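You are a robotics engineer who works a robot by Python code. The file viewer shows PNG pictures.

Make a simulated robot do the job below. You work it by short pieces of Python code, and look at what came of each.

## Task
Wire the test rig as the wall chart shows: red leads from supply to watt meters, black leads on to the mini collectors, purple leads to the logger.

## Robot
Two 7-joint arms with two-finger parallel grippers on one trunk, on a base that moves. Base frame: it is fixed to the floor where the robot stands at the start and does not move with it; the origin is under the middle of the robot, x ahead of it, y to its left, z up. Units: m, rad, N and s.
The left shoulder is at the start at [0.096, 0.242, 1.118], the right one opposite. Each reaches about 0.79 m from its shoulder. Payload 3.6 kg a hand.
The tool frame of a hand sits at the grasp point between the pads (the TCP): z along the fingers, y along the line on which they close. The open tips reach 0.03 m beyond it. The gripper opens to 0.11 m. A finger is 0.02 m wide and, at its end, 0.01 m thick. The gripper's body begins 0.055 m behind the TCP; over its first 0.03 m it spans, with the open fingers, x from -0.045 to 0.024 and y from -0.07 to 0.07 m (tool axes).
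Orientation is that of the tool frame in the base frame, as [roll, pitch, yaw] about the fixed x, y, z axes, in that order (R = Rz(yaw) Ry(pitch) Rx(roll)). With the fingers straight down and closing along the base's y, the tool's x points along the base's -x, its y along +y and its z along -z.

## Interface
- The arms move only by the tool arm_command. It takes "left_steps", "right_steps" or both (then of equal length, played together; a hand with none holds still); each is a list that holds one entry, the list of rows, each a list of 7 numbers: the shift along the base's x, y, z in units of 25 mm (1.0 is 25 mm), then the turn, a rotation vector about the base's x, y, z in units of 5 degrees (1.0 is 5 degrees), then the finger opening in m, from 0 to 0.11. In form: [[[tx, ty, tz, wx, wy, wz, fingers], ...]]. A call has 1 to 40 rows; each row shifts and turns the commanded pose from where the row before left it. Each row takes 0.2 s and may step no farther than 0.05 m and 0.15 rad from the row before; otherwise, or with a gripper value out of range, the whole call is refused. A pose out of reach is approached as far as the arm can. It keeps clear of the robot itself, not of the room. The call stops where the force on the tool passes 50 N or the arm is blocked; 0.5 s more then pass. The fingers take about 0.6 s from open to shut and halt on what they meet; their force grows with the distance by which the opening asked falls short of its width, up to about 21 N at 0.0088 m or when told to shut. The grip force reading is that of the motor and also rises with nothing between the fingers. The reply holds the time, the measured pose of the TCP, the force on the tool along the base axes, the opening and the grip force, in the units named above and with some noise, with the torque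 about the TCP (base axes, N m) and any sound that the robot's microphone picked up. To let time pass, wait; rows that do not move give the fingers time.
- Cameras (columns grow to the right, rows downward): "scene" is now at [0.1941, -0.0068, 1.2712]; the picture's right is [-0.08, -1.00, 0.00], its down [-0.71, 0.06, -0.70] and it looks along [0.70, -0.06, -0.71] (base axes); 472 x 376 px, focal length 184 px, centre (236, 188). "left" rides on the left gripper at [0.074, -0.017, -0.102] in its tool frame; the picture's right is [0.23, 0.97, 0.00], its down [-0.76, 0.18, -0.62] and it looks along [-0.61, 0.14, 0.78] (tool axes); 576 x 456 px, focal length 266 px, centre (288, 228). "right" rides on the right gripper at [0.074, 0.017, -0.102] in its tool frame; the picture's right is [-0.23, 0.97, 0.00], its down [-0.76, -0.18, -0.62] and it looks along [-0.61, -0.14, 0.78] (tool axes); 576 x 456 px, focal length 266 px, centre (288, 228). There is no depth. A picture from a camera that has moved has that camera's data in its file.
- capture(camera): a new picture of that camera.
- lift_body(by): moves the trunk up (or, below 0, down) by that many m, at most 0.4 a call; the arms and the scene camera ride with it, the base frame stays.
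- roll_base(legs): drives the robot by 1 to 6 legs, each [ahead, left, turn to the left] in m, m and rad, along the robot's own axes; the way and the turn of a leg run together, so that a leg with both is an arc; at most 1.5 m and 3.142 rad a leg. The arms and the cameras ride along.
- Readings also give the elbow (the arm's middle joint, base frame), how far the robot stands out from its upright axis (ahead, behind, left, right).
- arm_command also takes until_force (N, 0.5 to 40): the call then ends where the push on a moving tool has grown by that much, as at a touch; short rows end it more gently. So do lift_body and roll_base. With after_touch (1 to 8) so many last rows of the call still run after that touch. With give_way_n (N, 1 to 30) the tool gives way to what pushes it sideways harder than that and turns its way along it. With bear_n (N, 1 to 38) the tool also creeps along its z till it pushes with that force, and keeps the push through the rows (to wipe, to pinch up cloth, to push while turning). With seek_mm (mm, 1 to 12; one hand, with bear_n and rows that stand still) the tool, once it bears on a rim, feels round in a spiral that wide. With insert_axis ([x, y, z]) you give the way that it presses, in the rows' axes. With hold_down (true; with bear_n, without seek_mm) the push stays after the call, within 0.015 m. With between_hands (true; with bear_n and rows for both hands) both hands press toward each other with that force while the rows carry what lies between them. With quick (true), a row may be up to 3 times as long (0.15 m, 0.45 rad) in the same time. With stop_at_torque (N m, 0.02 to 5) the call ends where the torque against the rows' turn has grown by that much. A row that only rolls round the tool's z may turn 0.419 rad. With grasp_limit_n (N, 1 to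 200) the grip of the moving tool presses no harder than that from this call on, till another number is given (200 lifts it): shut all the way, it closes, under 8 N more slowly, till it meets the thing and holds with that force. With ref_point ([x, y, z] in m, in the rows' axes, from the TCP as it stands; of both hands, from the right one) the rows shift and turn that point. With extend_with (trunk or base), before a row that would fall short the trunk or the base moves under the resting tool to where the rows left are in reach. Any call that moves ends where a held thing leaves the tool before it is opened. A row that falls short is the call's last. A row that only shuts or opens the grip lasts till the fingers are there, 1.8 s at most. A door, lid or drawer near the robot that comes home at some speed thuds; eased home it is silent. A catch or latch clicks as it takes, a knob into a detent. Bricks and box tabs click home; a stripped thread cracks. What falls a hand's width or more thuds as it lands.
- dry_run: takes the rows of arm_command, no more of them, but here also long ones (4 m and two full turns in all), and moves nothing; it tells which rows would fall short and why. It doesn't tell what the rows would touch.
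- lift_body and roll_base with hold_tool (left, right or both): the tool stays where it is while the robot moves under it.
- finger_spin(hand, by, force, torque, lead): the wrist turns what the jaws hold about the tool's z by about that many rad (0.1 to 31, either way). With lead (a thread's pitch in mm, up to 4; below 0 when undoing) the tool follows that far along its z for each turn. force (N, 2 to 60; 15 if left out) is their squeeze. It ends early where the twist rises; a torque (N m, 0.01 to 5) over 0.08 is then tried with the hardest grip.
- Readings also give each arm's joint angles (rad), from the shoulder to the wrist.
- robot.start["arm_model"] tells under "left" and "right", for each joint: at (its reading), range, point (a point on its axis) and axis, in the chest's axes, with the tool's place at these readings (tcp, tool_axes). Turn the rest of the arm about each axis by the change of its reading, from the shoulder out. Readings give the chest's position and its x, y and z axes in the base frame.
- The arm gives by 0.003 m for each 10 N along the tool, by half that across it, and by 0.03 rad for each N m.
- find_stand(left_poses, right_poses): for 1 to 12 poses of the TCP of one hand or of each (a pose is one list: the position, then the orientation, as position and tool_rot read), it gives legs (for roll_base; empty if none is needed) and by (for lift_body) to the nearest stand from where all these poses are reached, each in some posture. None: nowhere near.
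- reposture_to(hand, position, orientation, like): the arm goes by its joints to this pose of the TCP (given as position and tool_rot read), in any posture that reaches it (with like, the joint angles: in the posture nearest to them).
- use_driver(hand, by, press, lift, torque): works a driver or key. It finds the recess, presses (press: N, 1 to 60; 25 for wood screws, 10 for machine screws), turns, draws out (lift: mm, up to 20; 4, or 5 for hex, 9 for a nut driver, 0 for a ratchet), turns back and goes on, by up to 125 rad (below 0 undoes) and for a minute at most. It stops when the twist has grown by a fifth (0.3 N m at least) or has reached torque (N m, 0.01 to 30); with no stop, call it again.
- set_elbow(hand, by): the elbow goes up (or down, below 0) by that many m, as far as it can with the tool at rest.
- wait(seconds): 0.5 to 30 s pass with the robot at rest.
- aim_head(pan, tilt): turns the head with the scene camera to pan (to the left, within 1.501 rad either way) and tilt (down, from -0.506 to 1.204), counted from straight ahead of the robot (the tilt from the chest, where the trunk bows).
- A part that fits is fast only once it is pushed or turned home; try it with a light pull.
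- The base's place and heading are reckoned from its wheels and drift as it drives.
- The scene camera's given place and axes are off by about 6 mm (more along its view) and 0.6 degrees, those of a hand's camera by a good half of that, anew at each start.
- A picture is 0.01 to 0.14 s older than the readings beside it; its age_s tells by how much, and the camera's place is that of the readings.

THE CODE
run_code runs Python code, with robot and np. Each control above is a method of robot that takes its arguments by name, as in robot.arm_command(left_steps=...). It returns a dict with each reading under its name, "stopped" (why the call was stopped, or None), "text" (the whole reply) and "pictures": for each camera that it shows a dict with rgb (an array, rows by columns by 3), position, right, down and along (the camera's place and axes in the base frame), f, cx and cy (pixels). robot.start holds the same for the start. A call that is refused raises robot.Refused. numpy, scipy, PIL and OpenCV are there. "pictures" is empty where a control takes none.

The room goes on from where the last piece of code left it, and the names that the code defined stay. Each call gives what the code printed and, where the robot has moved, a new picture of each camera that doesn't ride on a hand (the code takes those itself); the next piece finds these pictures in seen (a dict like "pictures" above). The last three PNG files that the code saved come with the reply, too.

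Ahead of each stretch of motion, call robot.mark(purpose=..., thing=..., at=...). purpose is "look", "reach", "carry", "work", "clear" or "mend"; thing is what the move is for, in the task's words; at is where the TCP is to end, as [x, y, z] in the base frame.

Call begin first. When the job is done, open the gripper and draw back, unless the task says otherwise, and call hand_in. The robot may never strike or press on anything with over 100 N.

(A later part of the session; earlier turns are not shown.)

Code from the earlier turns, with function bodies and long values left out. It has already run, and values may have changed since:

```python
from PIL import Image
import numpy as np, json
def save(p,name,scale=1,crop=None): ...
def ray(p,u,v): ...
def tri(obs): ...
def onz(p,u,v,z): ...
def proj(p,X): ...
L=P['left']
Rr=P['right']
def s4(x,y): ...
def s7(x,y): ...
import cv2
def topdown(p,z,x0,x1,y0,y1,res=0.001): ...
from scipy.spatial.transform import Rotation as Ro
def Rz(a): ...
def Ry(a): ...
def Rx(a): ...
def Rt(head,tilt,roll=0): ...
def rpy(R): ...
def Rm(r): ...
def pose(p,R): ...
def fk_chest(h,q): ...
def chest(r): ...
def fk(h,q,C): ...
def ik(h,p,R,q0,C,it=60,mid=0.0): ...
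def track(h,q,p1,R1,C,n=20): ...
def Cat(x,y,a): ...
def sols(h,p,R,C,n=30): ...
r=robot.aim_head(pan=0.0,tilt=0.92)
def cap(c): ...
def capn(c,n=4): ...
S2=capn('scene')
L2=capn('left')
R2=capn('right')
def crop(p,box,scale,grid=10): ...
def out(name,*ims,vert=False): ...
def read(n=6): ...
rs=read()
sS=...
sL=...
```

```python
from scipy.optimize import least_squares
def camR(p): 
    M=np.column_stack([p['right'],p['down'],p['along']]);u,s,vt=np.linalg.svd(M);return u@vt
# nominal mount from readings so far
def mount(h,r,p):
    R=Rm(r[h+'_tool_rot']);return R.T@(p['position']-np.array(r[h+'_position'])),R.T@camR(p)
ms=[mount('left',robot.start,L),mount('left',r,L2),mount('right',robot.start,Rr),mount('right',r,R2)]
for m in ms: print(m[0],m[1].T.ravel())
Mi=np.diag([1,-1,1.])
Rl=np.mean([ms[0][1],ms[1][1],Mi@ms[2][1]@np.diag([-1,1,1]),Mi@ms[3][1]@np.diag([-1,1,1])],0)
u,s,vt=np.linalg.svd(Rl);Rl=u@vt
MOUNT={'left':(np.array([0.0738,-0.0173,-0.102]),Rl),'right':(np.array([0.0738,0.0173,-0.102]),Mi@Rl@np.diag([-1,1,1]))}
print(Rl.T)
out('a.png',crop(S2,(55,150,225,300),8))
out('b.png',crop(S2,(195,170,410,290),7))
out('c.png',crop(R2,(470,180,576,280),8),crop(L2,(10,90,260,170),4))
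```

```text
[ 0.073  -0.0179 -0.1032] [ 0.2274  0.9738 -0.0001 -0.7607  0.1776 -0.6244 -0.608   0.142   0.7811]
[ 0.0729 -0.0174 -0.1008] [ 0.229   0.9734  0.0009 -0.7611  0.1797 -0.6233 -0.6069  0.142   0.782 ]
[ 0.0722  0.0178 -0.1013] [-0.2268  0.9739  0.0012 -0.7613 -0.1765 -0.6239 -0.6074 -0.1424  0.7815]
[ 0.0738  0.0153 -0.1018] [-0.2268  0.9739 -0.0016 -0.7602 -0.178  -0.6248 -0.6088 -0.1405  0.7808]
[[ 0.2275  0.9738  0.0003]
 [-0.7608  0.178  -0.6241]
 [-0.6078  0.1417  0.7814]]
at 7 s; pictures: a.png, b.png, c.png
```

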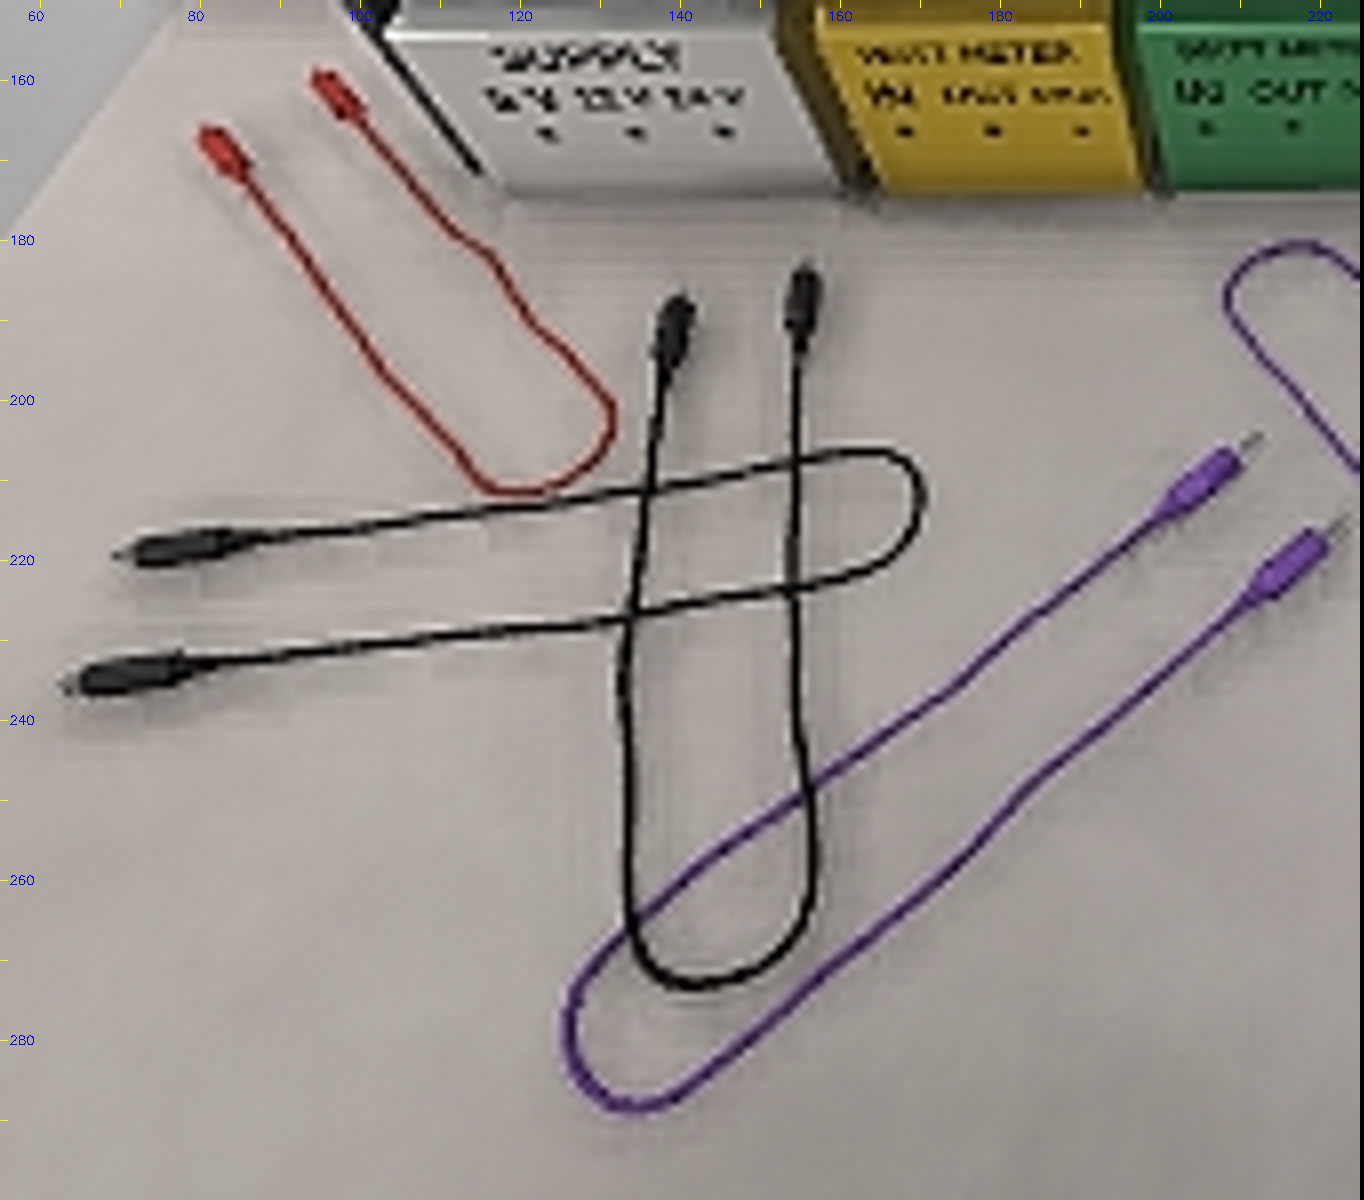

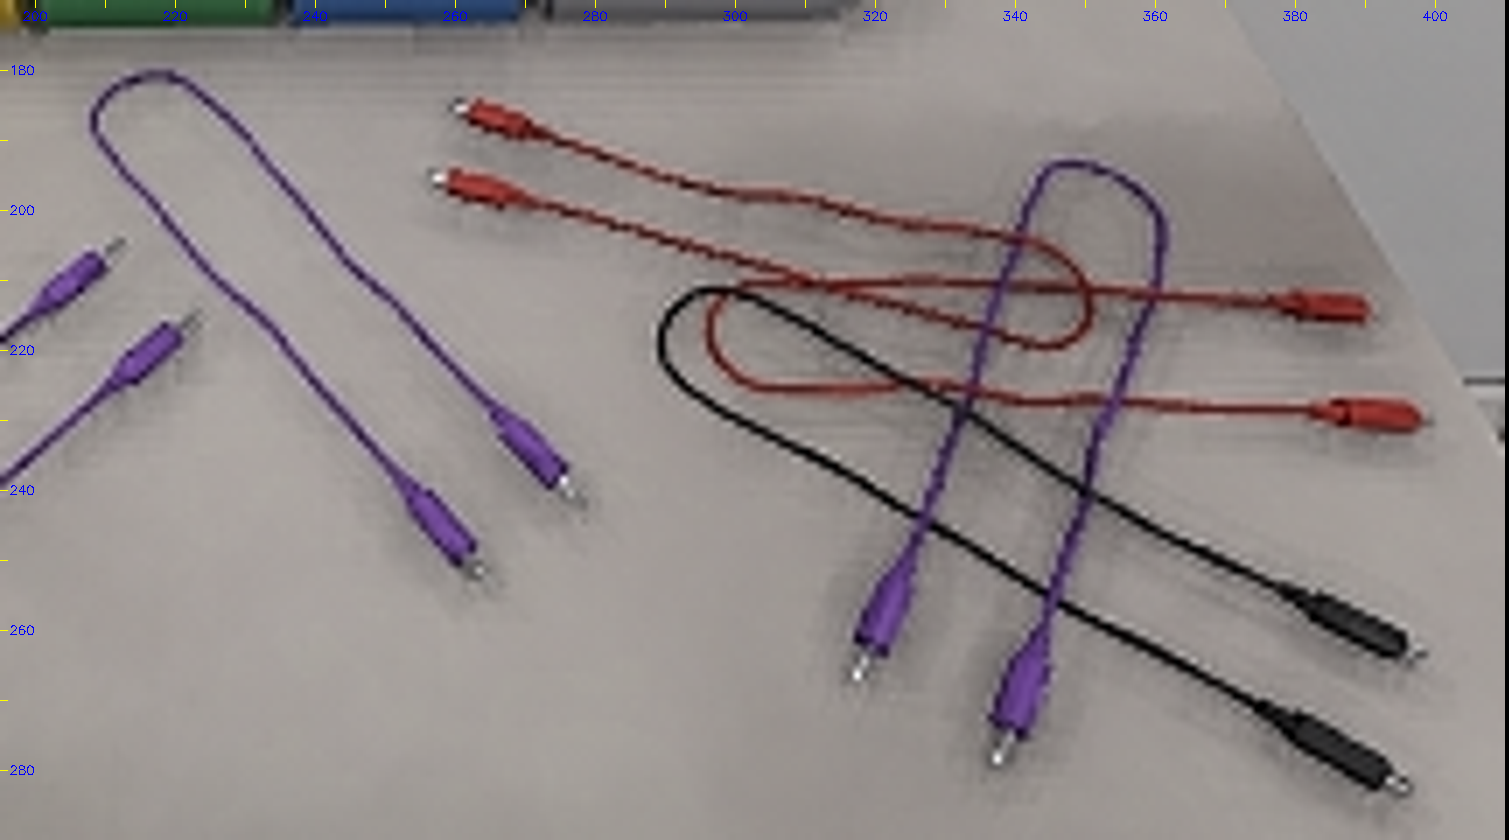

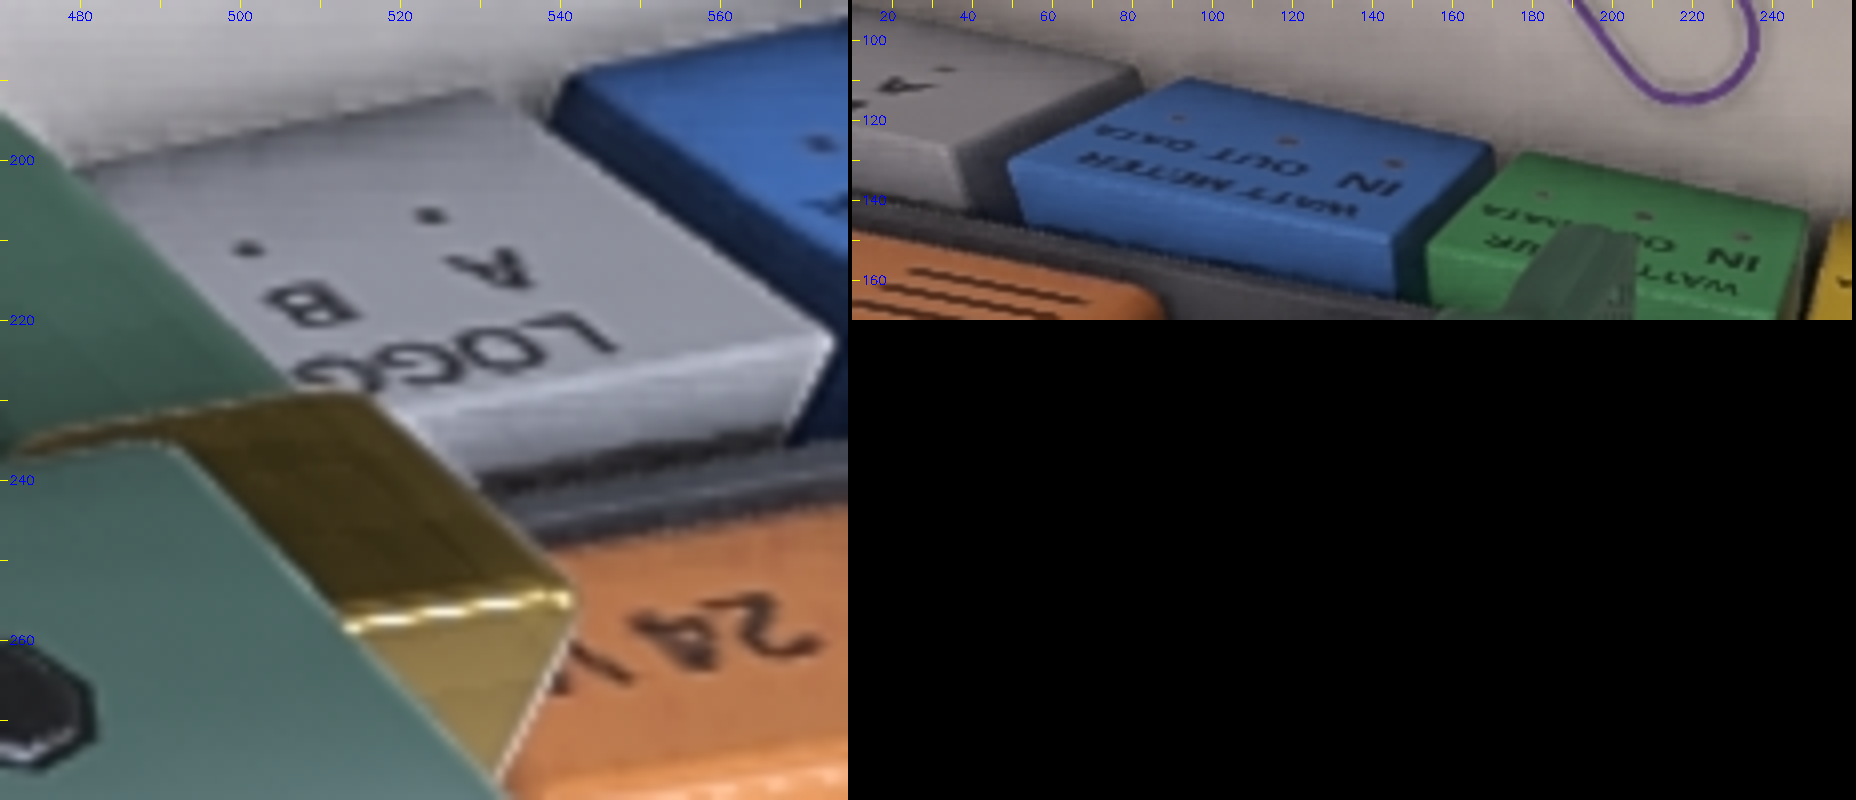

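```python
CAL={c:np.zeros(7) for c in ('left','right','scene')}  # dt(cam axes), drot(cam axes), df
def corr(p,c,cal=None):
    k=CAL[c] if cal is None else cal
    R=camR(p);q=dict(p);q['position']=p['position']+R@k[:3];R2_=R@Ro.from_rotvec(k[3:6]).as_matrix()
    q['right'],q['down'],q['along']=R2_.T;q['f']=p['f']*(1+k[6]);return q
def toolcam(h):
    t,R=MOUNT[h];return dict(position=t,right=R[:,0],down=R[:,1],along=R[:,2],f=266.4,cx=288.,cy=228.)
def toolpose(h,p):
    t,R=MOUNT[h];Rw=camR(p)@R.T;return p['position']-Rw@t,Rw
def lite(p): return {k:v for k,v in p.items() if k!='rgb'}
LOW=['s5','s12','s24','yI','yO','yD','gI','gO','gD','bI','bO','bD','lA','lB','lC'];UP=['cream','black','orange']
OBS=[]
def addobs(c,p,d,sig=0.4):
    for k,uv in d.items(): OBS.append((c,lite(p),k,np.array(uv,float),sig))
addobs('scene',S2,dict(sS,gI=(205.7,166),gO=(216.7,165.8),gD=(227.6,165.6),bI=(243,165.5),bO=(253.8,165.3),bD=(264.7,165.3),lA=(286.6,165.3),lB=(297.4,165.2),lC=(308.1,165),black=(214.3,136),orange=(285.8,135.7)),0.3)
addobs('left',L2,dict(sL,gI=(232.8,149),gO=(208,144),gD=(183,138.5),bI=(145.5,130.5),bO=(119.2,125),bD=(91.5,119.5),lA=(33.5,107.3)))
addobs('right',R2,dict(lA=(523.8,207),lB=(501,211.2),bD=(572.5,198)))
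addobs('scene',S2,dict(R1o=(82.6,168.5),R1i=(96.6,161.3),K1a=(76.3,218.6),K1b=(70.8,234.7),P1a=(205.7,209.2),R2b=(265.6,186.8),R2a=(262.8,196.8),R3b=(385.2,213.7),R3a=(392.4,229.2),K3a=(389.2,259.3)),0.6)
addobs('left',L2,dict(R1o=(469.6,204.5),R1i=(442.6,216.2),K1a=(509,78.3),K1b=(532.3,35.2),P1a=(242.6,26.4),R2a=(98.5,31.6),R2b=(93.3,63)),0.8)
addobs('right',R2,dict(R3a=(353.3,111.2),R3b=(353.3,143.8),K3a=(387.3,35.5)),0.8)
# finger corners: (hand, sign x, y, uv)
FOBS=[('left',1,-0.055,(206,149.3)),('left',-1,-0.055,(204.3,183.5)),('left',1,0.055,(396.3,193.8)),('left',-1,0.055,(383.3,218)),
      ('right',1,-0.055,(184.8,190.2)),('right',-1,-0.055,(199.5,217.2)),('right',1,0.055,(386.5,147)),('right',-1,0.055,(387.2,181))]
def rigpt(g,s,n,z):
    a=g[2];return np.array([g[0],g[1],0])+np.array([-np.sin(a),np.cos(a),0])*s+np.array([np.cos(a),np.sin(a),0])*n+np.array([0,0,z])
EXTRA=[]
def BA(verbose=True,fsig=0.003):
    global CAL,SOCK,PL,RIG,FING,ZP
    plugs=sorted({o[2] for o in OBS if o[2] not in LOW+UP})
    def unpack(x):
        cal={c:x[7*i:7*i+7] for i,c in enumerate(('left','right','scene'))}
        g=x[21:24];zs,zu,nu,zp,w,zt=x[24:30];s=x[30:48]
        lm={k:rigpt(g,s[i],0,zs) for i,k in enumerate(LOW)}
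        lm.update({k:rigpt(g,s[15+i],nu,zu) for i,k in enumerate(UP)})
        for i,k in enumerate(plugs): lm[k]=np.r_[x[48+2*i:50+2*i],zp]
        return cal,lm,w,zt
    def res(x):
        cal,lm,w,zt=unpack(x);R=[];cache={}
        for c,p,k,uv,sig in OBS:
            key=(c,p['position'].tobytes())
            if key not in cache: cache[key]=corr(p,c,cal[c])
            R+=list((proj(cache[key],lm[k])-uv)/sig)
        for h,sx,y,uv in FOBS: R+=list((proj(corr(toolcam(h),h,cal[h]),[sx*w,y,zt])-uv)/0.6)
        for c in cal:
            m=1 if c=='scene' else 0.6
            R+=list(cal[c]/np.array([0.004*m,0.004*m,0.008*m,0.007*m,0.007*m,0.007*m,fsig]))
        R+=[(w-0.01)/0.001,(zt-0.03)/0.001,x[30+7]/1e-4]
        s=x[30:45].reshape(5,3);d=np.diff(s,axis=1);R+=list((d-d.mean()).ravel()/0.0003)
        for f in EXTRA: R+=list(f(x,lm))
        return np.array(R)
    x0=np.r_[np.zeros(21),0.85,-0.05,0.08,0.84,0.95,0.02,0.805,0.01,0.03,np.linspace(0.28,-0.28,15),0.2,0,-0.2,np.zeros(2*len(plugs))]
    for i,k in enumerate(plugs):
        o=[o for o in OBS if o[2]==k][0];x0[48+2*i:50+2*i]=onz(o[1],*o[3],0.805)[:2]
    so=least_squares(res,x0,x_scale=0.01,loss='soft_l1',f_scale=2)
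    x=so.x;CAL,lm,w,zt=unpack(x);SOCK={k:lm[k] for k in LOW+UP};PL={k:lm[k] for k in plugs};RIG=x[21:24];FING=(w,zt);ZP=x[27]
    sd=np.sqrt(np.diag(np.linalg.inv(so.jac.T@so.jac)))
    if verbose:
        print('rms',np.sqrt(np.mean(so.fun**2)),'rig,zs,zu,nu,zp,w,zt',x[21:30],'sd',sd[21:30]);print('s',x[30:48])
        for i,c in enumerate(CAL): print(c,CAL[c],'sd',sd[7*i:7*i+7])
        rr=so.fun[:2*len(OBS)].reshape(-1,2)
        print('big',[(o[0],o[2],np.round(e*o[4],1).tolist()) for o,e in zip(OBS,rr) if np.abs(e).max()>2.2])
        print('fing',np.round(so.fun[2*len(OBS):2*len(OBS)+2*len(FOBS)]*0.6,1))
    return x
x=BA();print(SOCK);print(PL)
Sc=corr(S2,'scene');Lc=corr(L2,'left')
print('shelf corner',tri([(Sc,95,145.7),(Lc,446.5,226.5)]))
print('leg foot',onz(Sc,114.8,171.8,ZP-0.0055))
print('supply top left',tri([(Sc,103,154),(Lc,434.5,207.5)]))
```

```text
rms 0.5601811004358113 rig,zs,zu,nu,zp,w,zt [ 0.8516 -0.0574  0.098   0.8347  0.9333  0.0191  0.8022  0.0097  0.0299] sd [0.0012 0.0007 0.0028 0.0019 0.0025 0.0017 0.002  0.0002 0.0009]
s [ 0.2906  0.2564  0.2221  0.1517  0.1174  0.0832  0.0343 -0.     -0.0342
 -0.0832 -0.1173 -0.1515 -0.2213 -0.2555 -0.2897  0.2007 -0.0003 -0.2001]
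left [-0.0079 -0.     -0.0034 -0.0021  0.0008 -0.0072 -0.0003] sd [0.0005 0.0008 0.001  0.0037 0.0028 0.0025 0.0029]
right [ 0.002   0.001   0.0035  0.0049 -0.0008 -0.0038  0.0002] sd [0.0005 0.0008 0.0009 0.0037 0.0031 0.002  0.0029]
scene [-0.0021  0.0027  0.0044 -0.0035  0.0041 -0.0046  0.    ] sd [0.002  0.0025 0.002  0.0045 0.0032 0.002  0.0029]
big []
fing [-0.1  1.   0.1 -1.4  0.8 -0.9 -1.   0.7 -0.  -0.1  0.   0.2  0.3  0.2
 -0.3 -0.1]
{'s5': array([0.8232, 0.2318, 0.8347]), 's12': array([0.8265, 0.1977, 0.8347]), 's24': array([0.8299, 0.1637, 0.8347]), 'yI': array([0.8368, 0.0935, 0.8347]), 'yO': array([0.8401, 0.0595, 0.8347]), 'yD': array([0.8435, 0.0254, 0.8347]), 'gI': array([ 0.8483, -0.0233,  0.8347]), 'gO': array([ 0.8516, -0.0574,  0.8347]), 'gD': array([ 0.855 , -0.0914,  0.8347]), 'bI': array([ 0.8598, -0.1402,  0.8347]), 'bO': array([ 0.8631, -0.1742,  0.8347]), 'bD': array([ 0.8665, -0.2082,  0.8347]), 'lA': array([ 0.8733, -0.2776,  0.8347]), 'lB': array([ 0.8766, -0.3117,  0.8347]), 'lC': array([ 0.88  , -0.3457,  0.8347]), 'cream': array([0.851 , 0.1442, 0.9333]), 'black': array([ 0.8706, -0.0558,  0.9333]), 'orange': array([ 0.8902, -0.2546,  0.9333])}
{'K1a': array([0.6543, 0.3008, 0.8022]), 'K1b': array([0.6095, 0.2897, 0.8022]), 'K3a': array([ 0.6114, -0.5071,  0.8022]), 'P1a': array([ 0.7103, -0.0434,  0.8022]), 'R1i': array([0.8685, 0.3638, 0.8022]), 'R1o': array([0.8321, 0.3923, 0.8022]), 'R2a': array([ 0.7687, -0.2064,  0.8022]), 'R2b': array([ 0.806 , -0.2161,  0.8022]), 'R3a': array([ 0.6927, -0.5477,  0.8022]), 'R3b': array([ 0.7398, -0.5477,  0.8022])}
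shelf corner (array([0.8333, 0.286 , 0.9058]), [0.0008, 0.0008])
leg foot [0.8315 0.2842 0.7967]
supply top left (array([0.8192, 0.2646, 0.8886]), [0.0005, 0.0005])
at 7 s; pictures: none, as the robot has not moved
```

```python
TILT=25
ZT=ZP-0.0055
LAST={'r':r}
GAP={'left':0.11,'right':0.11}
def hcap(h,n=3):
    p=capn(h,n);q=corr(p,h);q['raw']=lite(p);q['tp'],q['tR']=toolpose(h,p);return q
def scap(n=3):
    p=capn('scene',n);q=corr(p,'scene');q['raw']=lite(p);return q
def cur(h):
    return toolpose(h,cap(h))
from scipy.interpolate import CubicSpline
def path_rows(p0,R0_,g0,wps,vmax=0.04,wmax=0.125,smooth=0.03,ramp=2.0,nmin=1):
    """wps: list of (p,R,g). Rounded polyline, trapezoid speed."""
    Ps=[np.array(p0,float)];Rs=[R0_];Gs=[g0]
    for w in wps:
        p,R,g=w[:3];rv=Ro.from_matrix(R@Rs[-1].T).as_rotvec();pa,Ra,ga=Ps[-1],Rs[-1],Gs[-1]
        v=w[3] if len(w)>3 else vmax
        T=max(np.linalg.norm(np.array(p)-pa)/v,np.linalg.norm(rv)/wmax,0.05)
        n=max(2,int(round(T*20)))
        for s in np.linspace(0,1,n+1)[1:]:
            Ps.append(pa+(np.array(p)-pa)*s);Rs.append(Ro.from_rotvec(rv*s).as_matrix()@Ra);Gs.append(ga+(g-ga)*s)
    Ps=np.array(Ps);Q=Ro.from_matrix(np.array(Rs)).as_quat()
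    for i in range(1,len(Q)):
        if Q[i]@Q[i-1]<0: Q[i]*=-1
    A=np.c_[Ps,Q,Gs];k=max(1,int(ramp*20))
    A=np.r_[np.repeat(A[:1],k,0),A,np.repeat(A[-1:],k,0)]
    A=np.array([np.convolve(A[:,j],np.ones(k)/k,'valid') for j in range(8)]).T
    n=max(nmin,int(np.ceil((len(A)-1)/20)))
    t=np.linspace(0,len(A)-1,n+1)
    B=np.array([np.interp(t,np.arange(len(A)),A[:,j]) for j in range(8)]).T
    RR=Ro.from_quat(B[:,3:7]);rows=[]
    for i in range(1,n+1):
        rows.append([float(x) for x in np.r_[(B[i,:3]-B[i-1,:3])/0.025,np.degrees((RR[i]*RR[i-1].inv()).as_rotvec())/5,np.clip(B[i,7],0,0.11)]])
    return rows
def brief(r,h):
    s='t=%.1f stop=%s pos=%s F=%s M=%s gap=%.4f grip=%.1f q=%s el=%s'%(r['clock'],r['stopped'],r[h+'_position'],r[h+'_wrist_force'],r[h+'_moment'],r[h+'_finger_gap'],r[h+'_finger_force'],np.round(r[h+'_joint angles'],2).tolist(),np.round(r[h+'_elbow'],2).tolist())
    known=('clock','left_','right_','trunk travel','robot x','stands out','chest ','head pan')
    ex=[l for l in r['text'].split('\n') if l and not l.startswith(known)]
    print(s,ex if ex else '')
def send(h,rows,**kw):
    for i in range(0,len(rows),40):
        r=robot.arm_command(**{h+'_steps':[rows[i:i+40]]},**kw);LAST['r']=r
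        if r['stopped']: break
    GAP[h]=rows[-1][6];brief(r,h);return r
def go(h,wps,dry=False,kw={},**pk):
    p0,R0_=cur(h);rows=path_rows(p0,R0_,GAP[h],wps,**pk)
    if dry:
        print(len(rows),robot.dry_run(**{h+'_steps':[rows[:40]]})['text']);return rows
    r=send(h,rows,**kw)
    p,R=cur(h);print('  err mm',np.round((p-wps[-1][0])*1000,1),'deg',np.round(np.degrees(Ro.from_matrix(R@wps[-1][1].T).as_rotvec()),2));return r
def hv(hd): return np.array([np.cos(np.radians(hd)),np.sin(np.radians(hd)),0])
def lv(hd): return hv(hd+90)
UPV=np.array([0,0,1.])
LB=0.027
def grasp_tcp(c,hd,clear=0.001,back=0.003,tilt=None):
    th=np.radians(TILT if tilt is None else tilt)
    p=np.array([c[0],c[1],ZT+clear+0.01*np.sin(th)+0.03*np.cos(th)])
    return p+hv(hd)*(LB/2-back-(0.01*np.cos(th)+0.03*np.sin(th)))
def heading(a,b): d=np.array(b)-np.array(a);return float(np.degrees(np.arctan2(d[1],d[0])))
print(heading(onz(Lc,466.5,193,ZP),onz(Lc,471.6,213,ZP)),heading(onz(Sc,87,174,ZP),onz(Sc,80.8,166,ZP)))
a,b=onz(Lc,87.5,25.2,ZP),onz(Lc,110.5,37.8,ZP);print(np.linalg.norm(a-b),np.linalg.norm(onz(Lc,119,42.5,ZP)-b))
g=grasp_tcp(PL['R1o'],45)
hov=g+UPV*0.05-hv(45)*0.01
W=[(np.array([0.775,0.33,0.99]),Rt(35,20),0.05),(hov,Rt(45,TILT),0.035)]
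go('left',W,dry=True)
```

```text
50.65869954018927 51.51572616401085
0.025380573217996902 0.009694455395273626
13 every row is in reach
at 7 s; pictures: scene
```

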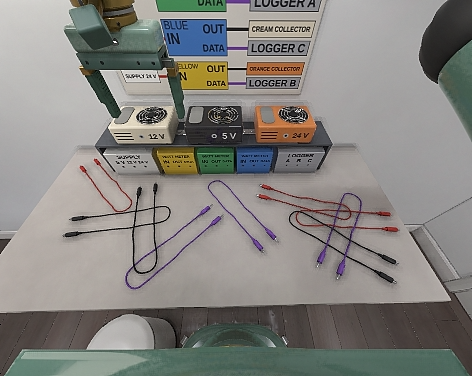

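```python
def ontool(h,u,v,ax,val):
    o,d=ray(corr(toolcam(h),h),u,v);return o+d*(val-o[ax])/d[ax]
print('body corners',ontool('left',130,233.5,2,-0.055),ontool('left',501,299,2,-0.055),ontool('right',495,236,2,-0.055),ontool('right',76,302,2,-0.055))
print('finger step',ontool('right',441,166,0,0.009),ontool('right',424,165,0,0.009),ontool('right',407,145,0,0.009))
def boxpts(x,y,z,n=5):
    G=np.stack(np.meshgrid(np.linspace(*x,n),np.linspace(*y,n),np.linspace(*z,n)),-1).reshape(-1,3);return G
def handpts(h,g):
    w=max(0.066,g/2+0.018)
    P_=[boxpts((-0.024,0.024),(-w,w),(-0.11,-0.055),9),boxpts((-0.045,0),(-0.035,0.035),(-0.12,-0.055)),boxpts((-0.04,0.04),(-0.04,0.04),(-0.21,-0.11))]
    t,R=MOUNT[h];P_.append(boxpts((-0.023,0.023),(-0.023,0.023),(-0.028,0.002))@R.T+t)
    F=[boxpts((-0.01,0.01),(s*g/2,s*(g/2+0.01)),(0.005,0.03),3) for s in (1,-1)]+[boxpts((-0.01,0.01),(s*g/2,s*(g/2+0.018)),(-0.055,0.005),3) for s in (1,-1)]
    return np.vstack(P_),np.vstack(F)
def torig(X):
    a=RIG[2];D=np.array(X)-np.r_[RIG[:2],0];return np.stack([D@np.array([-np.sin(a),np.cos(a),0]),D@np.array([np.cos(a),np.sin(a),0]),D[...,2]],-1)
def rigdist(X):
    Y=torig(X);d=1e9
    for lo,hi in [((-0.327,0,0.7),(0.327,0.2,0.89)),((-0.345,0.012,0.7),(0.345,0.2,0.908)),((-0.275,0.018,0.7),(0.275,0.2,0.97)),((-2,0.19,0),(2,1,2))]:
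        e=np.maximum(np.array(lo)-Y,Y-np.array(hi));dd=np.where(e.max(1)>0,np.linalg.norm(np.maximum(e,0),axis=1),e.max(1));d=min(d,dd.min())
    return d
def clear(h,p,R,g):
    B,F=handpts(h,g);B=B@R.T+p;F=F@R.T+p
    return np.round([rigdist(B),rigdist(F),B[:,2].min()-ZT,F[:,2].min()-ZT],4)
def chk(h,wps,**pk):
    p,R=cur(h);rows=path_rows(p,R,GAP[h],wps,**pk);cs=[]
    for w in rows:
        p=p+np.array(w[:3])*0.025;R=Ro.from_rotvec(np.radians(np.array(w[3:6])*5)).as_matrix()@R;cs.append(clear(h,p,R,w[6]))
    print('rows',len(rows),'min clear body/finger-rig, body/finger-table',np.min(cs,0),'|',robot.dry_run(**{h+'_steps':[rows[:40]]})['text'])
LB=0.025
g=grasp_tcp(PL['R1o'],48);print(clear('left',g,Rt(48,TILT),0.03))
hov=g+UPV*0.045-hv(48)*0.008
W=[(np.array([0.775,0.34,0.99]),Rt(38,20),0.05),(hov,Rt(48,TILT),0.03)]
chk('left',W)
robot.mark(purpose="reach",thing="first red lead, first plug",at=g.tolist())
r=go('left',W)
H=hcap('left');save(H,'l.png',2)
uv=proj(H,PL['R1o']);print(uv)
out('a.png',crop(H,(uv[0]-70,uv[1]-50,uv[0]+70,uv[1]+90),8))
```

```text
body corners [ 0.0245 -0.0534 -0.055 ] [ 0.0238  0.0526 -0.055 ] [ 0.0236  0.0543 -0.055 ] [ 0.0236 -0.0524 -0.055 ]
finger step [0.009  0.0694 0.0031] [0.009  0.064  0.0066] [0.009  0.0645 0.0291]
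[0.0053 0.05   0.0701 0.001 ]
rows 14 min clear body/finger-rig, body/finger-table [0.013  0.0447 0.1151 0.046 ] | every row is in reach
t=10.8 stop=None pos=[0.8152, 0.3763, 0.8722] F=[-0.1, -0.4, -0.5] M=[0.0, -0.02, 0.02] gap=0.0305 grip=0.1 q=[1.69, 1.13, -1.68, 1.48, 1.53, -1.43, 1.64] el=[0.48, 0.36, 1.1] ["left joints allow a turn about the tool's z of: [4.538, -1.222]"]
  err mm [-4.3 -1.2 -1.3] deg [ 0.14 -0.23 -0.12]
[299.7171 143.7939]
at 11 s; pictures: scene, l.png, a.png
```

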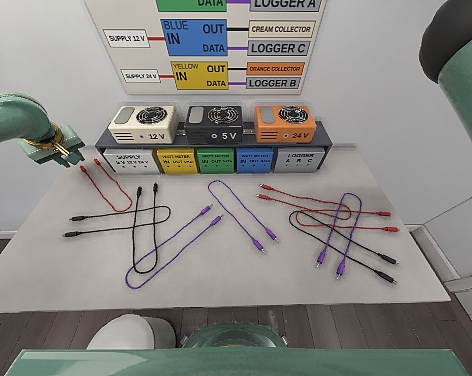

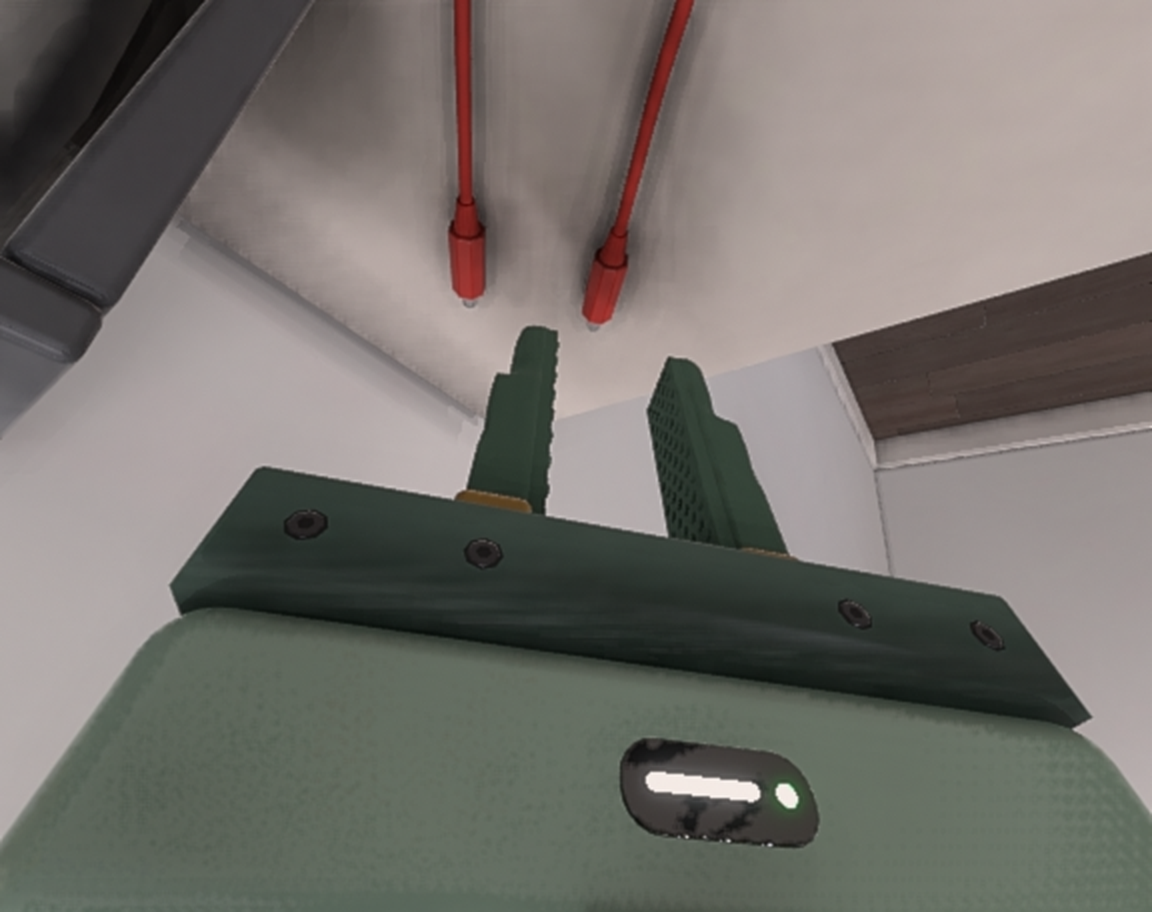

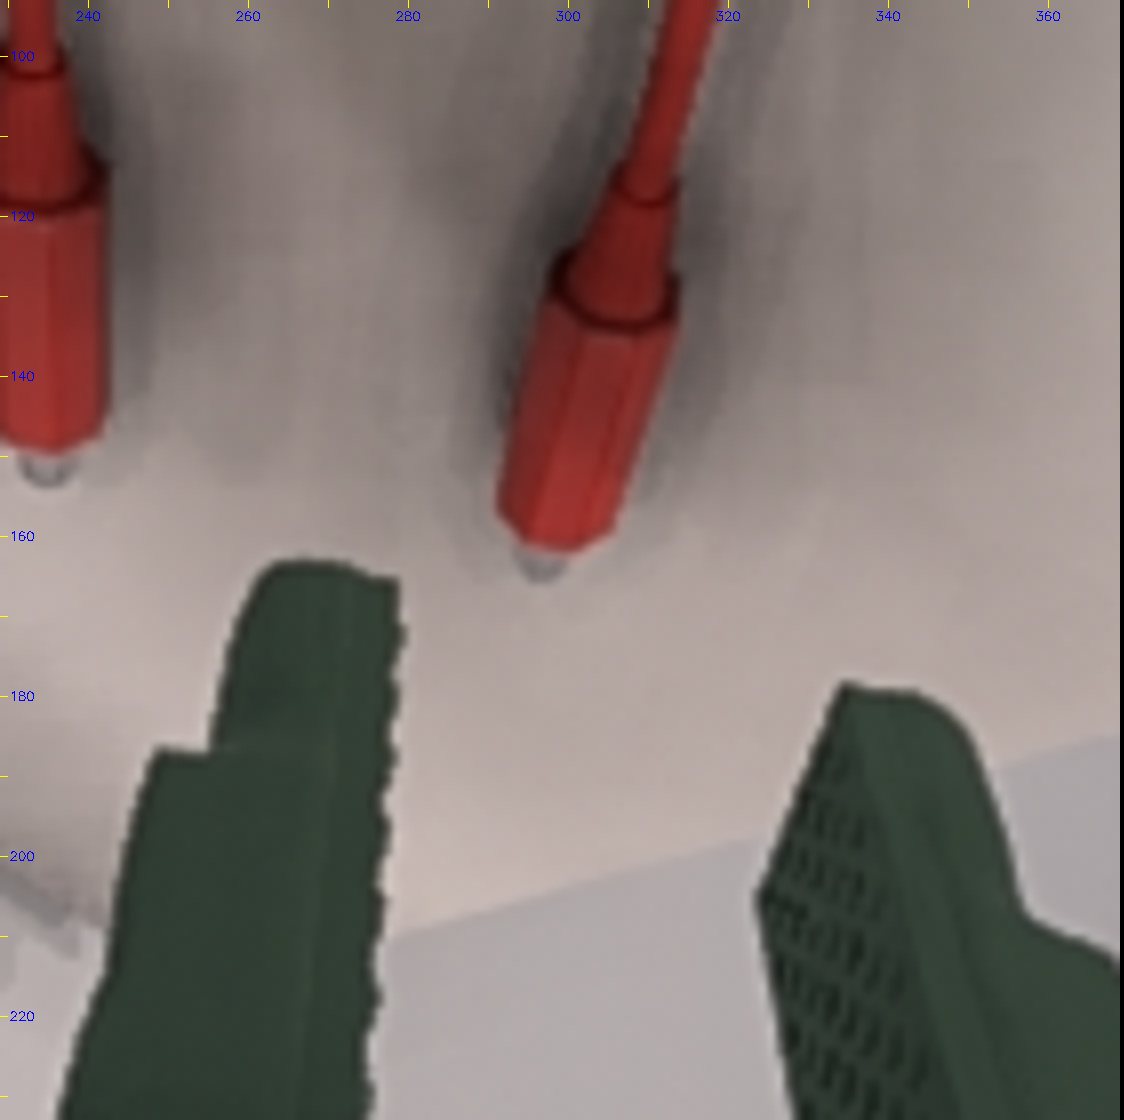

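```python
from scipy.spatial import ConvexHull
print(H['tp'],hov,fk('left',r['left_joint angles'],chest(r))[0],r['chest position'],r['robot x, y, heading'])
def projN(p,X):
    d=np.array(X)-p['position'];z=d@p['along']
    return np.stack([p['cx']+p['f']*(d@p['right'])/z,p['cy']+p['f']*(d@p['down'])/z],-1)
DIM=dict(rb=0.0057,Lb=0.025,r1=0.0042,r2=0.0027,Lc=0.011,rp=0.00275,Lp=0.0095)
def rings(c,a,D):
    a=a/np.linalg.norm(a);e1=np.cross(UPV,a);e1/=np.linalg.norm(e1);e2=np.cross(a,e1)
    th=np.linspace(0,2*np.pi,20,endpoint=False);C=np.outer(np.cos(th),e1)+np.outer(np.sin(th),e2)
    h=D['Lb']/2;ring=lambda s,r_:c+a*s+C*r_
    return dict(body=np.vstack([ring(h,D['rb']),ring(-h,D['rb'])]),cone=np.vstack([ring(-h,D['r1']),ring(-h-D['Lc'],D['r2'])]),
                pin=np.vstack([ring(h,D['rp']),ring(h+D['Lp']-0.001,D['rp']),ring(h+D['Lp'],D['rp']-0.001)]),tail=np.vstack([ring(-h-D['Lc']+0.001,0.0019),ring(-h-D['Lc']-0.015,0.0019)]))
def sdist(uv,pix):
    eq=ConvexHull(uv).equations;return (pix@eq[:,:2].T+eq[:,2]).max(1)
def softmask(p,col):
    im=np.asarray(p['rgb'],float)+4;R_,G_,B_=im[...,0],im[...,1],im[...,2]
    if col=='red': return np.clip(((R_-G_)/(R_+G_)-0.10)/0.36,0,1)
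    if col=='purple': return np.clip(((B_-G_)/(B_+G_)-0.04)/0.26,0,1)
def fingermask(p):
    im=np.asarray(p['rgb'],float)+4;return ((im[...,1]-im[...,0])/(im[...,1]+im[...,0])>0.07)&(im[...,1]>im[...,2])
def axis(hd,pitch): return hv(hd)*np.cos(np.radians(pitch))+UPV*np.sin(np.radians(pitch))
def overlay(p,c,a,D,box,scale=8):
    im=crop(p,box,scale);o=np.array([int(box[0]),int(box[1])])
    for k,X in rings(c,a,D).items():
        if k=='tail': continue
        uv=projN(p,X);hu=uv[ConvexHull(uv).vertices]
        cv2.polylines(im,[np.round((hu-o)*scale*16-8).astype(np.int32)],True,(0,255,255) if k=='pin' else (255,255,0),1,cv2.LINE_AA,4)
    return im
def fitplug(views,col,c0,hd0,D,free=('x','y','hd'),pitch0=0,band=5,pri={}):
    names=list(free);base=dict(x=c0[0],y=c0[1],z=c0[2],hd=hd0,pitch=pitch0,**D)
    sc=np.array([1. if n in('hd','pitch') else 0.001 for n in names]);ms=[softmask(p,col) for p in views];fm=[cv2.dilate(fingermask(p).astype(np.uint8),np.ones((3,3)))>0 for p in views]
    ref=dict(base)
    def get(x):
        b=dict(base);b.update({n:base[n]+v for n,v in zip(names,x*sc)});return b
    def sd(b,p,pix):
        rg=rings(np.array([b['x'],b['y'],b['z']]),axis(b['hd'],b['pitch']),b)
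        return np.minimum(sdist(projN(p,rg['body']),pix),sdist(projN(p,rg['cone']),pix)),sdist(projN(p,rg['tail']),pix)
    for blur,bd in ((5,band+5),(2.5,band),(1.4,3)):
        sel=[]
        for p,m,f in zip(views,ms,fm):
            uv=proj(p,[base['x'],base['y'],base['z']]);U,V=np.meshgrid(np.arange(max(0,int(uv[0])-70),min(m.shape[1],int(uv[0])+70)),np.arange(max(0,int(uv[1])-70),min(m.shape[0],int(uv[1])+70)))
            U=U.ravel();V=V.ravel();pix=np.c_[U,V]+0.5;d,dt=sd(base,p,pix);k=(np.abs(d)<bd)&~f[V,U]&((dt>4)|(d<-1))
            mm=cv2.GaussianBlur(m,(0,0),blur/3.5) if blur>2 else m
            sel.append((p,pix[k],mm[V[k],U[k]]))
        def res(x):
            b=get(x);return np.concatenate([np.clip(0.5-sd(b,p,pix)[0]/blur,0,1)-m for p,pix,m in sel]+[[(b[n]-ref[n])/s for n,s in pri.items()]])
        so=least_squares(res,np.zeros(len(names)),diff_step=None,loss='soft_l1',f_scale=0.3,x_scale=1.0)
        base=get(so.x)
    base['rms']=float(np.sqrt(np.mean(so.fun**2)));return base
def cen(b): return np.array([b['x'],b['y'],b['z']])
def fmt(b): return {k:round(float(v),4) for k,v in b.items()}
ims=[]
for k in ('R1o','R1i'):
    b=fitplug([H],'red',PL[k],50,DIM,free=('x','y','hd','rb','Lb','r1','r2','Lc'));print(k,fmt(b))
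    uv=proj(H,cen(b));ims.append(overlay(H,cen(b),axis(b['hd'],0),b,(uv[0]-25,uv[1]-40,uv[0]+25,uv[1]+35),10))
    b=fitplug([H,Lc],'red',cen(b),b['hd'],{k_:b[k_] for k_ in DIM},free=('x','y','z','hd','rb','Lb'));print(k,fmt(b))
for k,hd in (('R2a',80),('R2b',75)):
    b=fitplug([Lc],'red',PL[k],hd,DIM,free=('x','y','hd','rb','Lb'));print(k,fmt(b))
uv=proj(Lc,cen(b));ims.append(overlay(Lc,cen(b),axis(b['hd'],0),b,(uv[0]-25,uv[1]-20,uv[0]+25,uv[1]+20),10))
out('a.png',*ims)
```

```text
[0.8143 0.376  0.8728] [0.8186 0.3772 0.8741] [0.8142 0.3743 0.8735] [0.3431, -0.1597, 1.122] [0.266, -0.1679, 0.077]
R1o {'x': 0.8304, 'y': 0.3926, 'z': 0.8022, 'hd': 51.5228, 'pitch': 0.0, 'rb': 0.0054, 'Lb': 0.0252, 'r1': 0.0043, 'r2': 0.0008, 'Lc': 0.0209, 'rp': 0.0027, 'Lp': 0.0095, 'rms': 0.0837}
R1o {'x': 0.8342, 'y': 0.3987, 'z': 0.795, 'hd': 51.4902, 'pitch': 0.0, 'rb': 0.0057, 'Lb': 0.0271, 'r1': 0.0043, 'r2': 0.0008, 'Lc': 0.0209, 'rp': 0.0027, 'Lp': 0.0095, 'rms': 0.1069}
R1i {'x': 0.8666, 'y': 0.3633, 'z': 0.8022, 'hd': 51.0251, 'pitch': 0.0, 'rb': 0.0054, 'Lb': 0.0252, 'r1': 0.0042, 'r2': 0.0023, 'Lc': 0.0114, 'rp': 0.0027, 'Lp': 0.0095, 'rms': 0.0797}
R1i {'x': 0.8686, 'y': 0.365, 'z': 0.7997, 'hd': 51.1309, 'pitch': 0.0, 'rb': 0.0054, 'Lb': 0.0258, 'r1': 0.0042, 'r2': 0.0023, 'Lc': 0.0114, 'rp': 0.0027, 'Lp': 0.0095, 'rms': 0.0997}
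R2a {'x': 0.7685, 'y': -0.2063, 'z': 0.8022, 'hd': 78.4232, 'pitch': 0.0, 'rb': 0.0055, 'Lb': 0.0221, 'r1': 0.0042, 'r2': 0.0027, 'Lc': 0.011, 'rp': 0.0027, 'Lp': 0.0095, 'rms': 0.1122}
R2b {'x': 0.806, 'y': -0.2162, 'z': 0.8022, 'hd': 71.8624, 'pitch': 0.0, 'rb': 0.0054, 'Lb': 0.0224, 'r1': 0.0042, 'r2': 0.0027, 'Lc': 0.011, 'rp': 0.0027, 'Lp': 0.0095, 'rms': 0.089}
at 11 s; pictures: a.png
```

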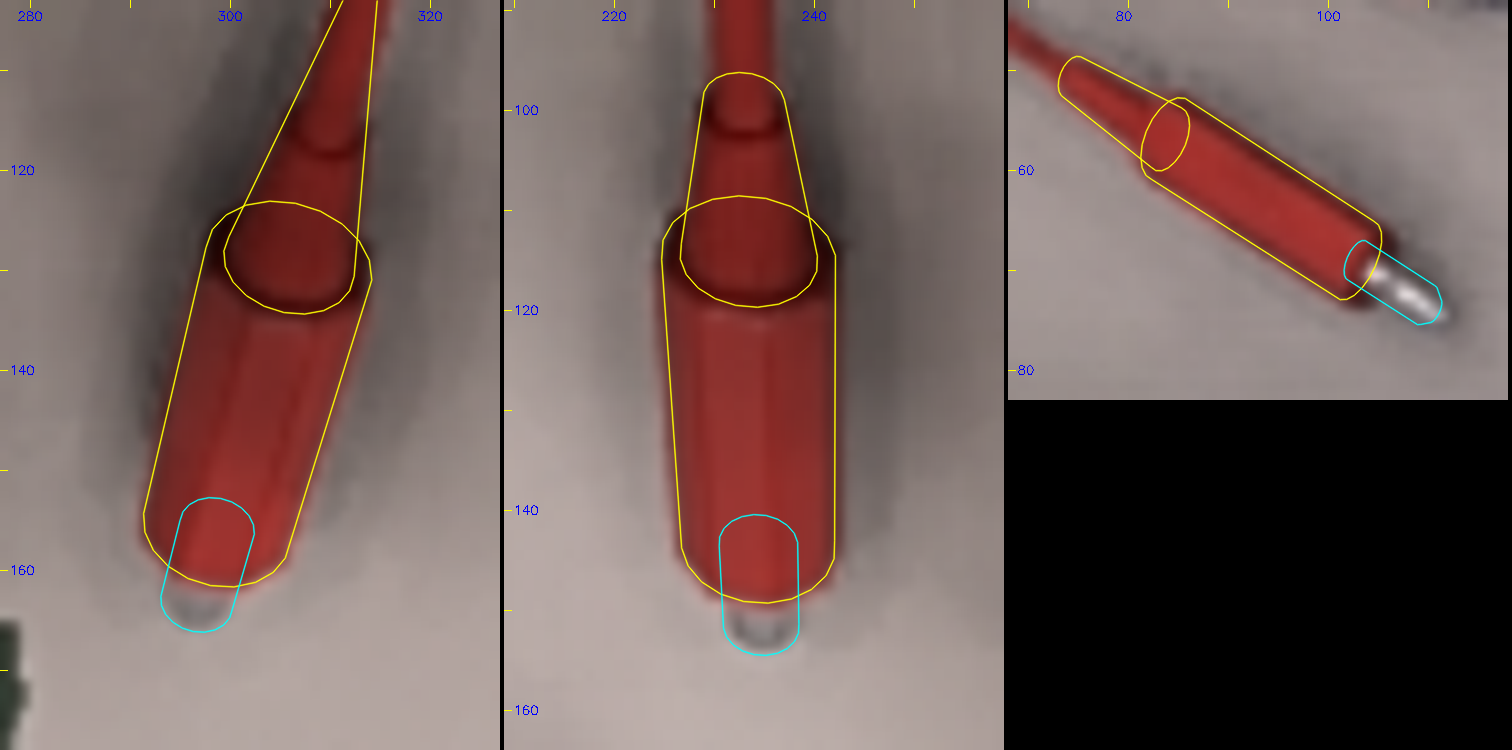

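```python
DIM=dict(rb=0.0055,Lb=0.025,r1=0.0042,r2=0.0025,Lc=0.0105,rp=0.00275,Lp=0.0095)
def handpts(h,g):
    w=max(0.058,g/2+0.016)
    P_=[boxpts((-0.024,0.024),(-w,w),(-0.075,-0.055),9),boxpts((-0.026,0.026),(-0.058,0.058),(-0.11,-0.075),9),boxpts((-0.045,0),(-0.035,0.035),(-0.12,-0.055)),boxpts((-0.04,0.04),(-0.04,0.04),(-0.21,-0.11))]
    t,R=MOUNT[h];P_.append(boxpts((-0.023,0.023),(-0.023,0.023),(-0.028,0.002))@R.T+t)
    F=[boxpts((-0.01,0.01),(s*g/2,s*(g/2+0.01)),(0.005,0.03),3) for s in (1,-1)]+[boxpts((-0.01,0.01),(s*g/2,s*(g/2+0.015)),(-0.055,0.005),3) for s in (1,-1)]
    return np.vstack(P_),np.vstack(F)
X,e=tri([(Sc,95,145.7),(Lc,446.5,226.5),(H,37,180)]);print(X,e,torig(X))
b=fitplug([H],'red',PL['R1o'],51,DIM);print(fmt(b))
c=cen(b)+hv(51)*0.0015
g=grasp_tcp(c,51,clear=0.006);print(g,clear('left',g,Rt(51,TILT),0.026))
r=go('left',[(g,Rt(51,TILT),0.026)],vmax=0.02)
H2=hcap('left')
b2=fitplug([H,H2],'red',cen(b),51,DIM,free=('x','y','z','hd'));print(fmt(b2))
b3=fitplug([H2],'red',cen(b),51,DIM,free=('x','y','hd'));print(fmt(b3))
uv=proj(H2,cen(b2));out('a.png',overlay(H2,cen(b2),axis(b2['hd'],0),DIM,(uv[0]-60,uv[1]-50,uv[0]+60,uv[1]+60),8))
```

```text
[0.8345 0.2878 0.9048] [0.0012, 0.0007, 0.0009] [0.3452 0.0167 0.9048]
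{'x': 0.8304, 'y': 0.3926, 'z': 0.8022, 'hd': 51.5006, 'pitch': 0.0, 'rb': 0.0055, 'Lb': 0.025, 'r1': 0.0042, 'r2': 0.0025, 'Lc': 0.0105, 'rp': 0.0027, 'Lp': 0.0095, 'rms': 0.0882}
[0.8237 0.3842 0.8341] [0.011  0.0546 0.0751 0.006 ]
t=13.0 stop=None pos=[0.8277, 0.3847, 0.8352] F=[0.5, 0.0, -1.6] M=[0.0, 0.01, 0.01] gap=0.0266 grip=0.2 q=[1.62, 1.05, -1.68, 1.34, 1.5, -1.35, 1.64] el=[0.5, 0.35, 1.09] ["left joints allow a turn about the tool's z of: [4.538, -1.222]"]
  err mm [ 3.3 -0.2  0.1] deg [0.04 0.3  0.11]
{'x': 0.8324, 'y': 0.3955, 'z': 0.7984, 'hd': 51.2226, 'pitch': 0.0, 'rb': 0.0055, 'Lb': 0.025, 'r1': 0.0042, 'r2': 0.0025, 'Lc': 0.0105, 'rp': 0.0027, 'Lp': 0.0095, 'rms': 0.1726}
{'x': 0.8299, 'y': 0.3906, 'z': 0.8022, 'hd': 51.57, 'pitch': 0.0, 'rb': 0.0055, 'Lb': 0.025, 'r1': 0.0042, 'r2': 0.0025, 'Lc': 0.0105, 'rp': 0.0027, 'Lp': 0.0095, 'rms': 0.1905}
at 13 s; pictures: scene, a.png
```

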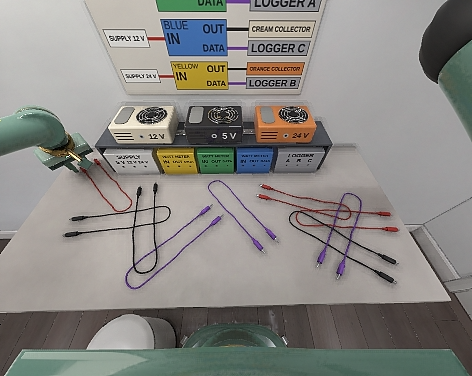

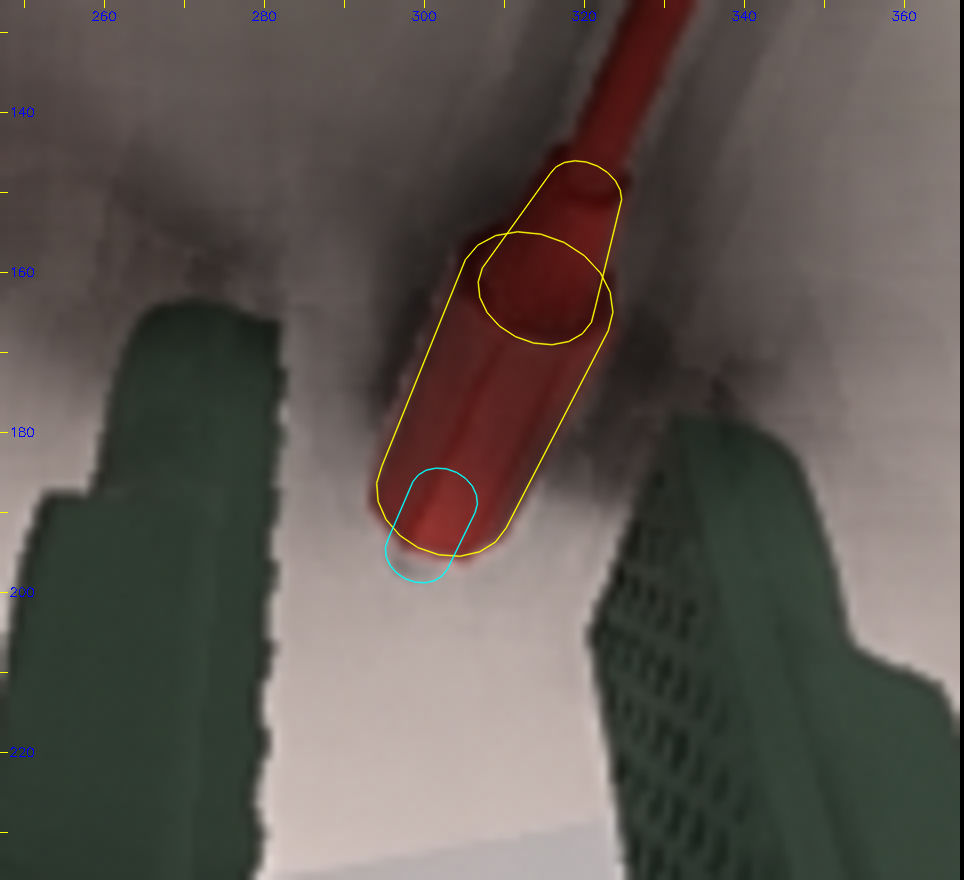

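```python
g2=grasp_tcp(cen(b2),51,clear=0.006)
p,R=cur('left');d=g2-p;print(d)
rows=[[d[0]/0.025,d[1]/0.025,-0.002/0.025,0,0,0,0.022]]+[[0,0,-0.0015/0.025,0,0,0,0.022] for _ in range(8)]+[[0,0,0.0012/0.025,0,0,0,0.022]]
r=send('left',[[float(x) for x in w] for w in rows],until_force=3,after_touch=1)
print(r['text'])
H3=hcap('left');print(H3['tp'],np.degrees(Ro.from_matrix(H3['tR']@Rt(51,TILT).T).as_rotvec()))
print('lower corner',H3['tp']+H3['tR']@np.array([0.01,0,0.03]))
uv=proj(H3,cen(b2));out('a.png',overlay(H3,cen(b2),axis(b2['hd'],0),DIM,(uv[0]-60,uv[1]-50,uv[0]+60,uv[1]+60),8))
```

```text
[-0.0023  0.002  -0.0001]
t=14.9 stop=None pos=[0.8256, 0.386, 0.8321] F=[-0.1, -0.2, 0.1] M=[0.0, -0.02, 0.02] gap=0.0219 grip=0.0 q=[1.61, 1.06, -1.68, 1.34, 1.49, -1.34, 1.63] el=[0.5, 0.35, 1.08] ["left joints allow a turn about the tool's z of: [4.538, -1.396]", 'a touch in row 5; it went on from row 10']
clock: 14.9
left_position: [0.8256, 0.386, 0.8321]
left_tool_rot: [3.137, 0.435, -2.252]
left_wrist_force: [-0.1, -0.2, 0.1]
left_moment: [0.0, -0.02, 0.02]
left_finger_gap: 0.0219
left_finger_force: 0.0
left_joint angles: [1.607, 1.058, -1.679, 1.342, 1.489, -1.335, 1.632]
left_elbow: [0.4975, 0.3545, 1.0826]
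right_position: [0.6489, -0.6332, 1.0994]
right_tool_rot: [-3.14, -0.003, -3.062]
right_wrist_force: [0.4, 0.1, -0.5]
right_moment: [0.0, 0.02, 0.01]
right_finger_gap: 0.1099
right_finger_force: 0.0
right_joint angles: [2.08, -0.15, 1.269, 1.906, 0.372, 2.236, 0.497]
right_elbow: [0.6731, -0.3568, 1.2178]
left joints allow a turn about the tool's z of: [4.538, -1.396]
a touch in row 5; it went on from row 10
trunk travel left (down, up): [-0.235, 0.528]
robot x, y, heading: [0.266, -0.1679, 0.077]
stands out: [0.64, 0.296, 0.563, 0.568]
chest position: [0.3433, -0.1596, 1.1219]
chest axes: [[0.974, 0.0772, -0.2128], [-0.079, 0.9969, -0.0001], [0.2122, 0.0169, 0.9771]]
head pan, tilt: [0.0, 0.922]
[0.8234 0.3873 0.831 ] [0.0334 0.1727 0.1972]
lower corner [0.8255 0.3901 0.7996]
at 15 s; pictures: scene, a.png
```

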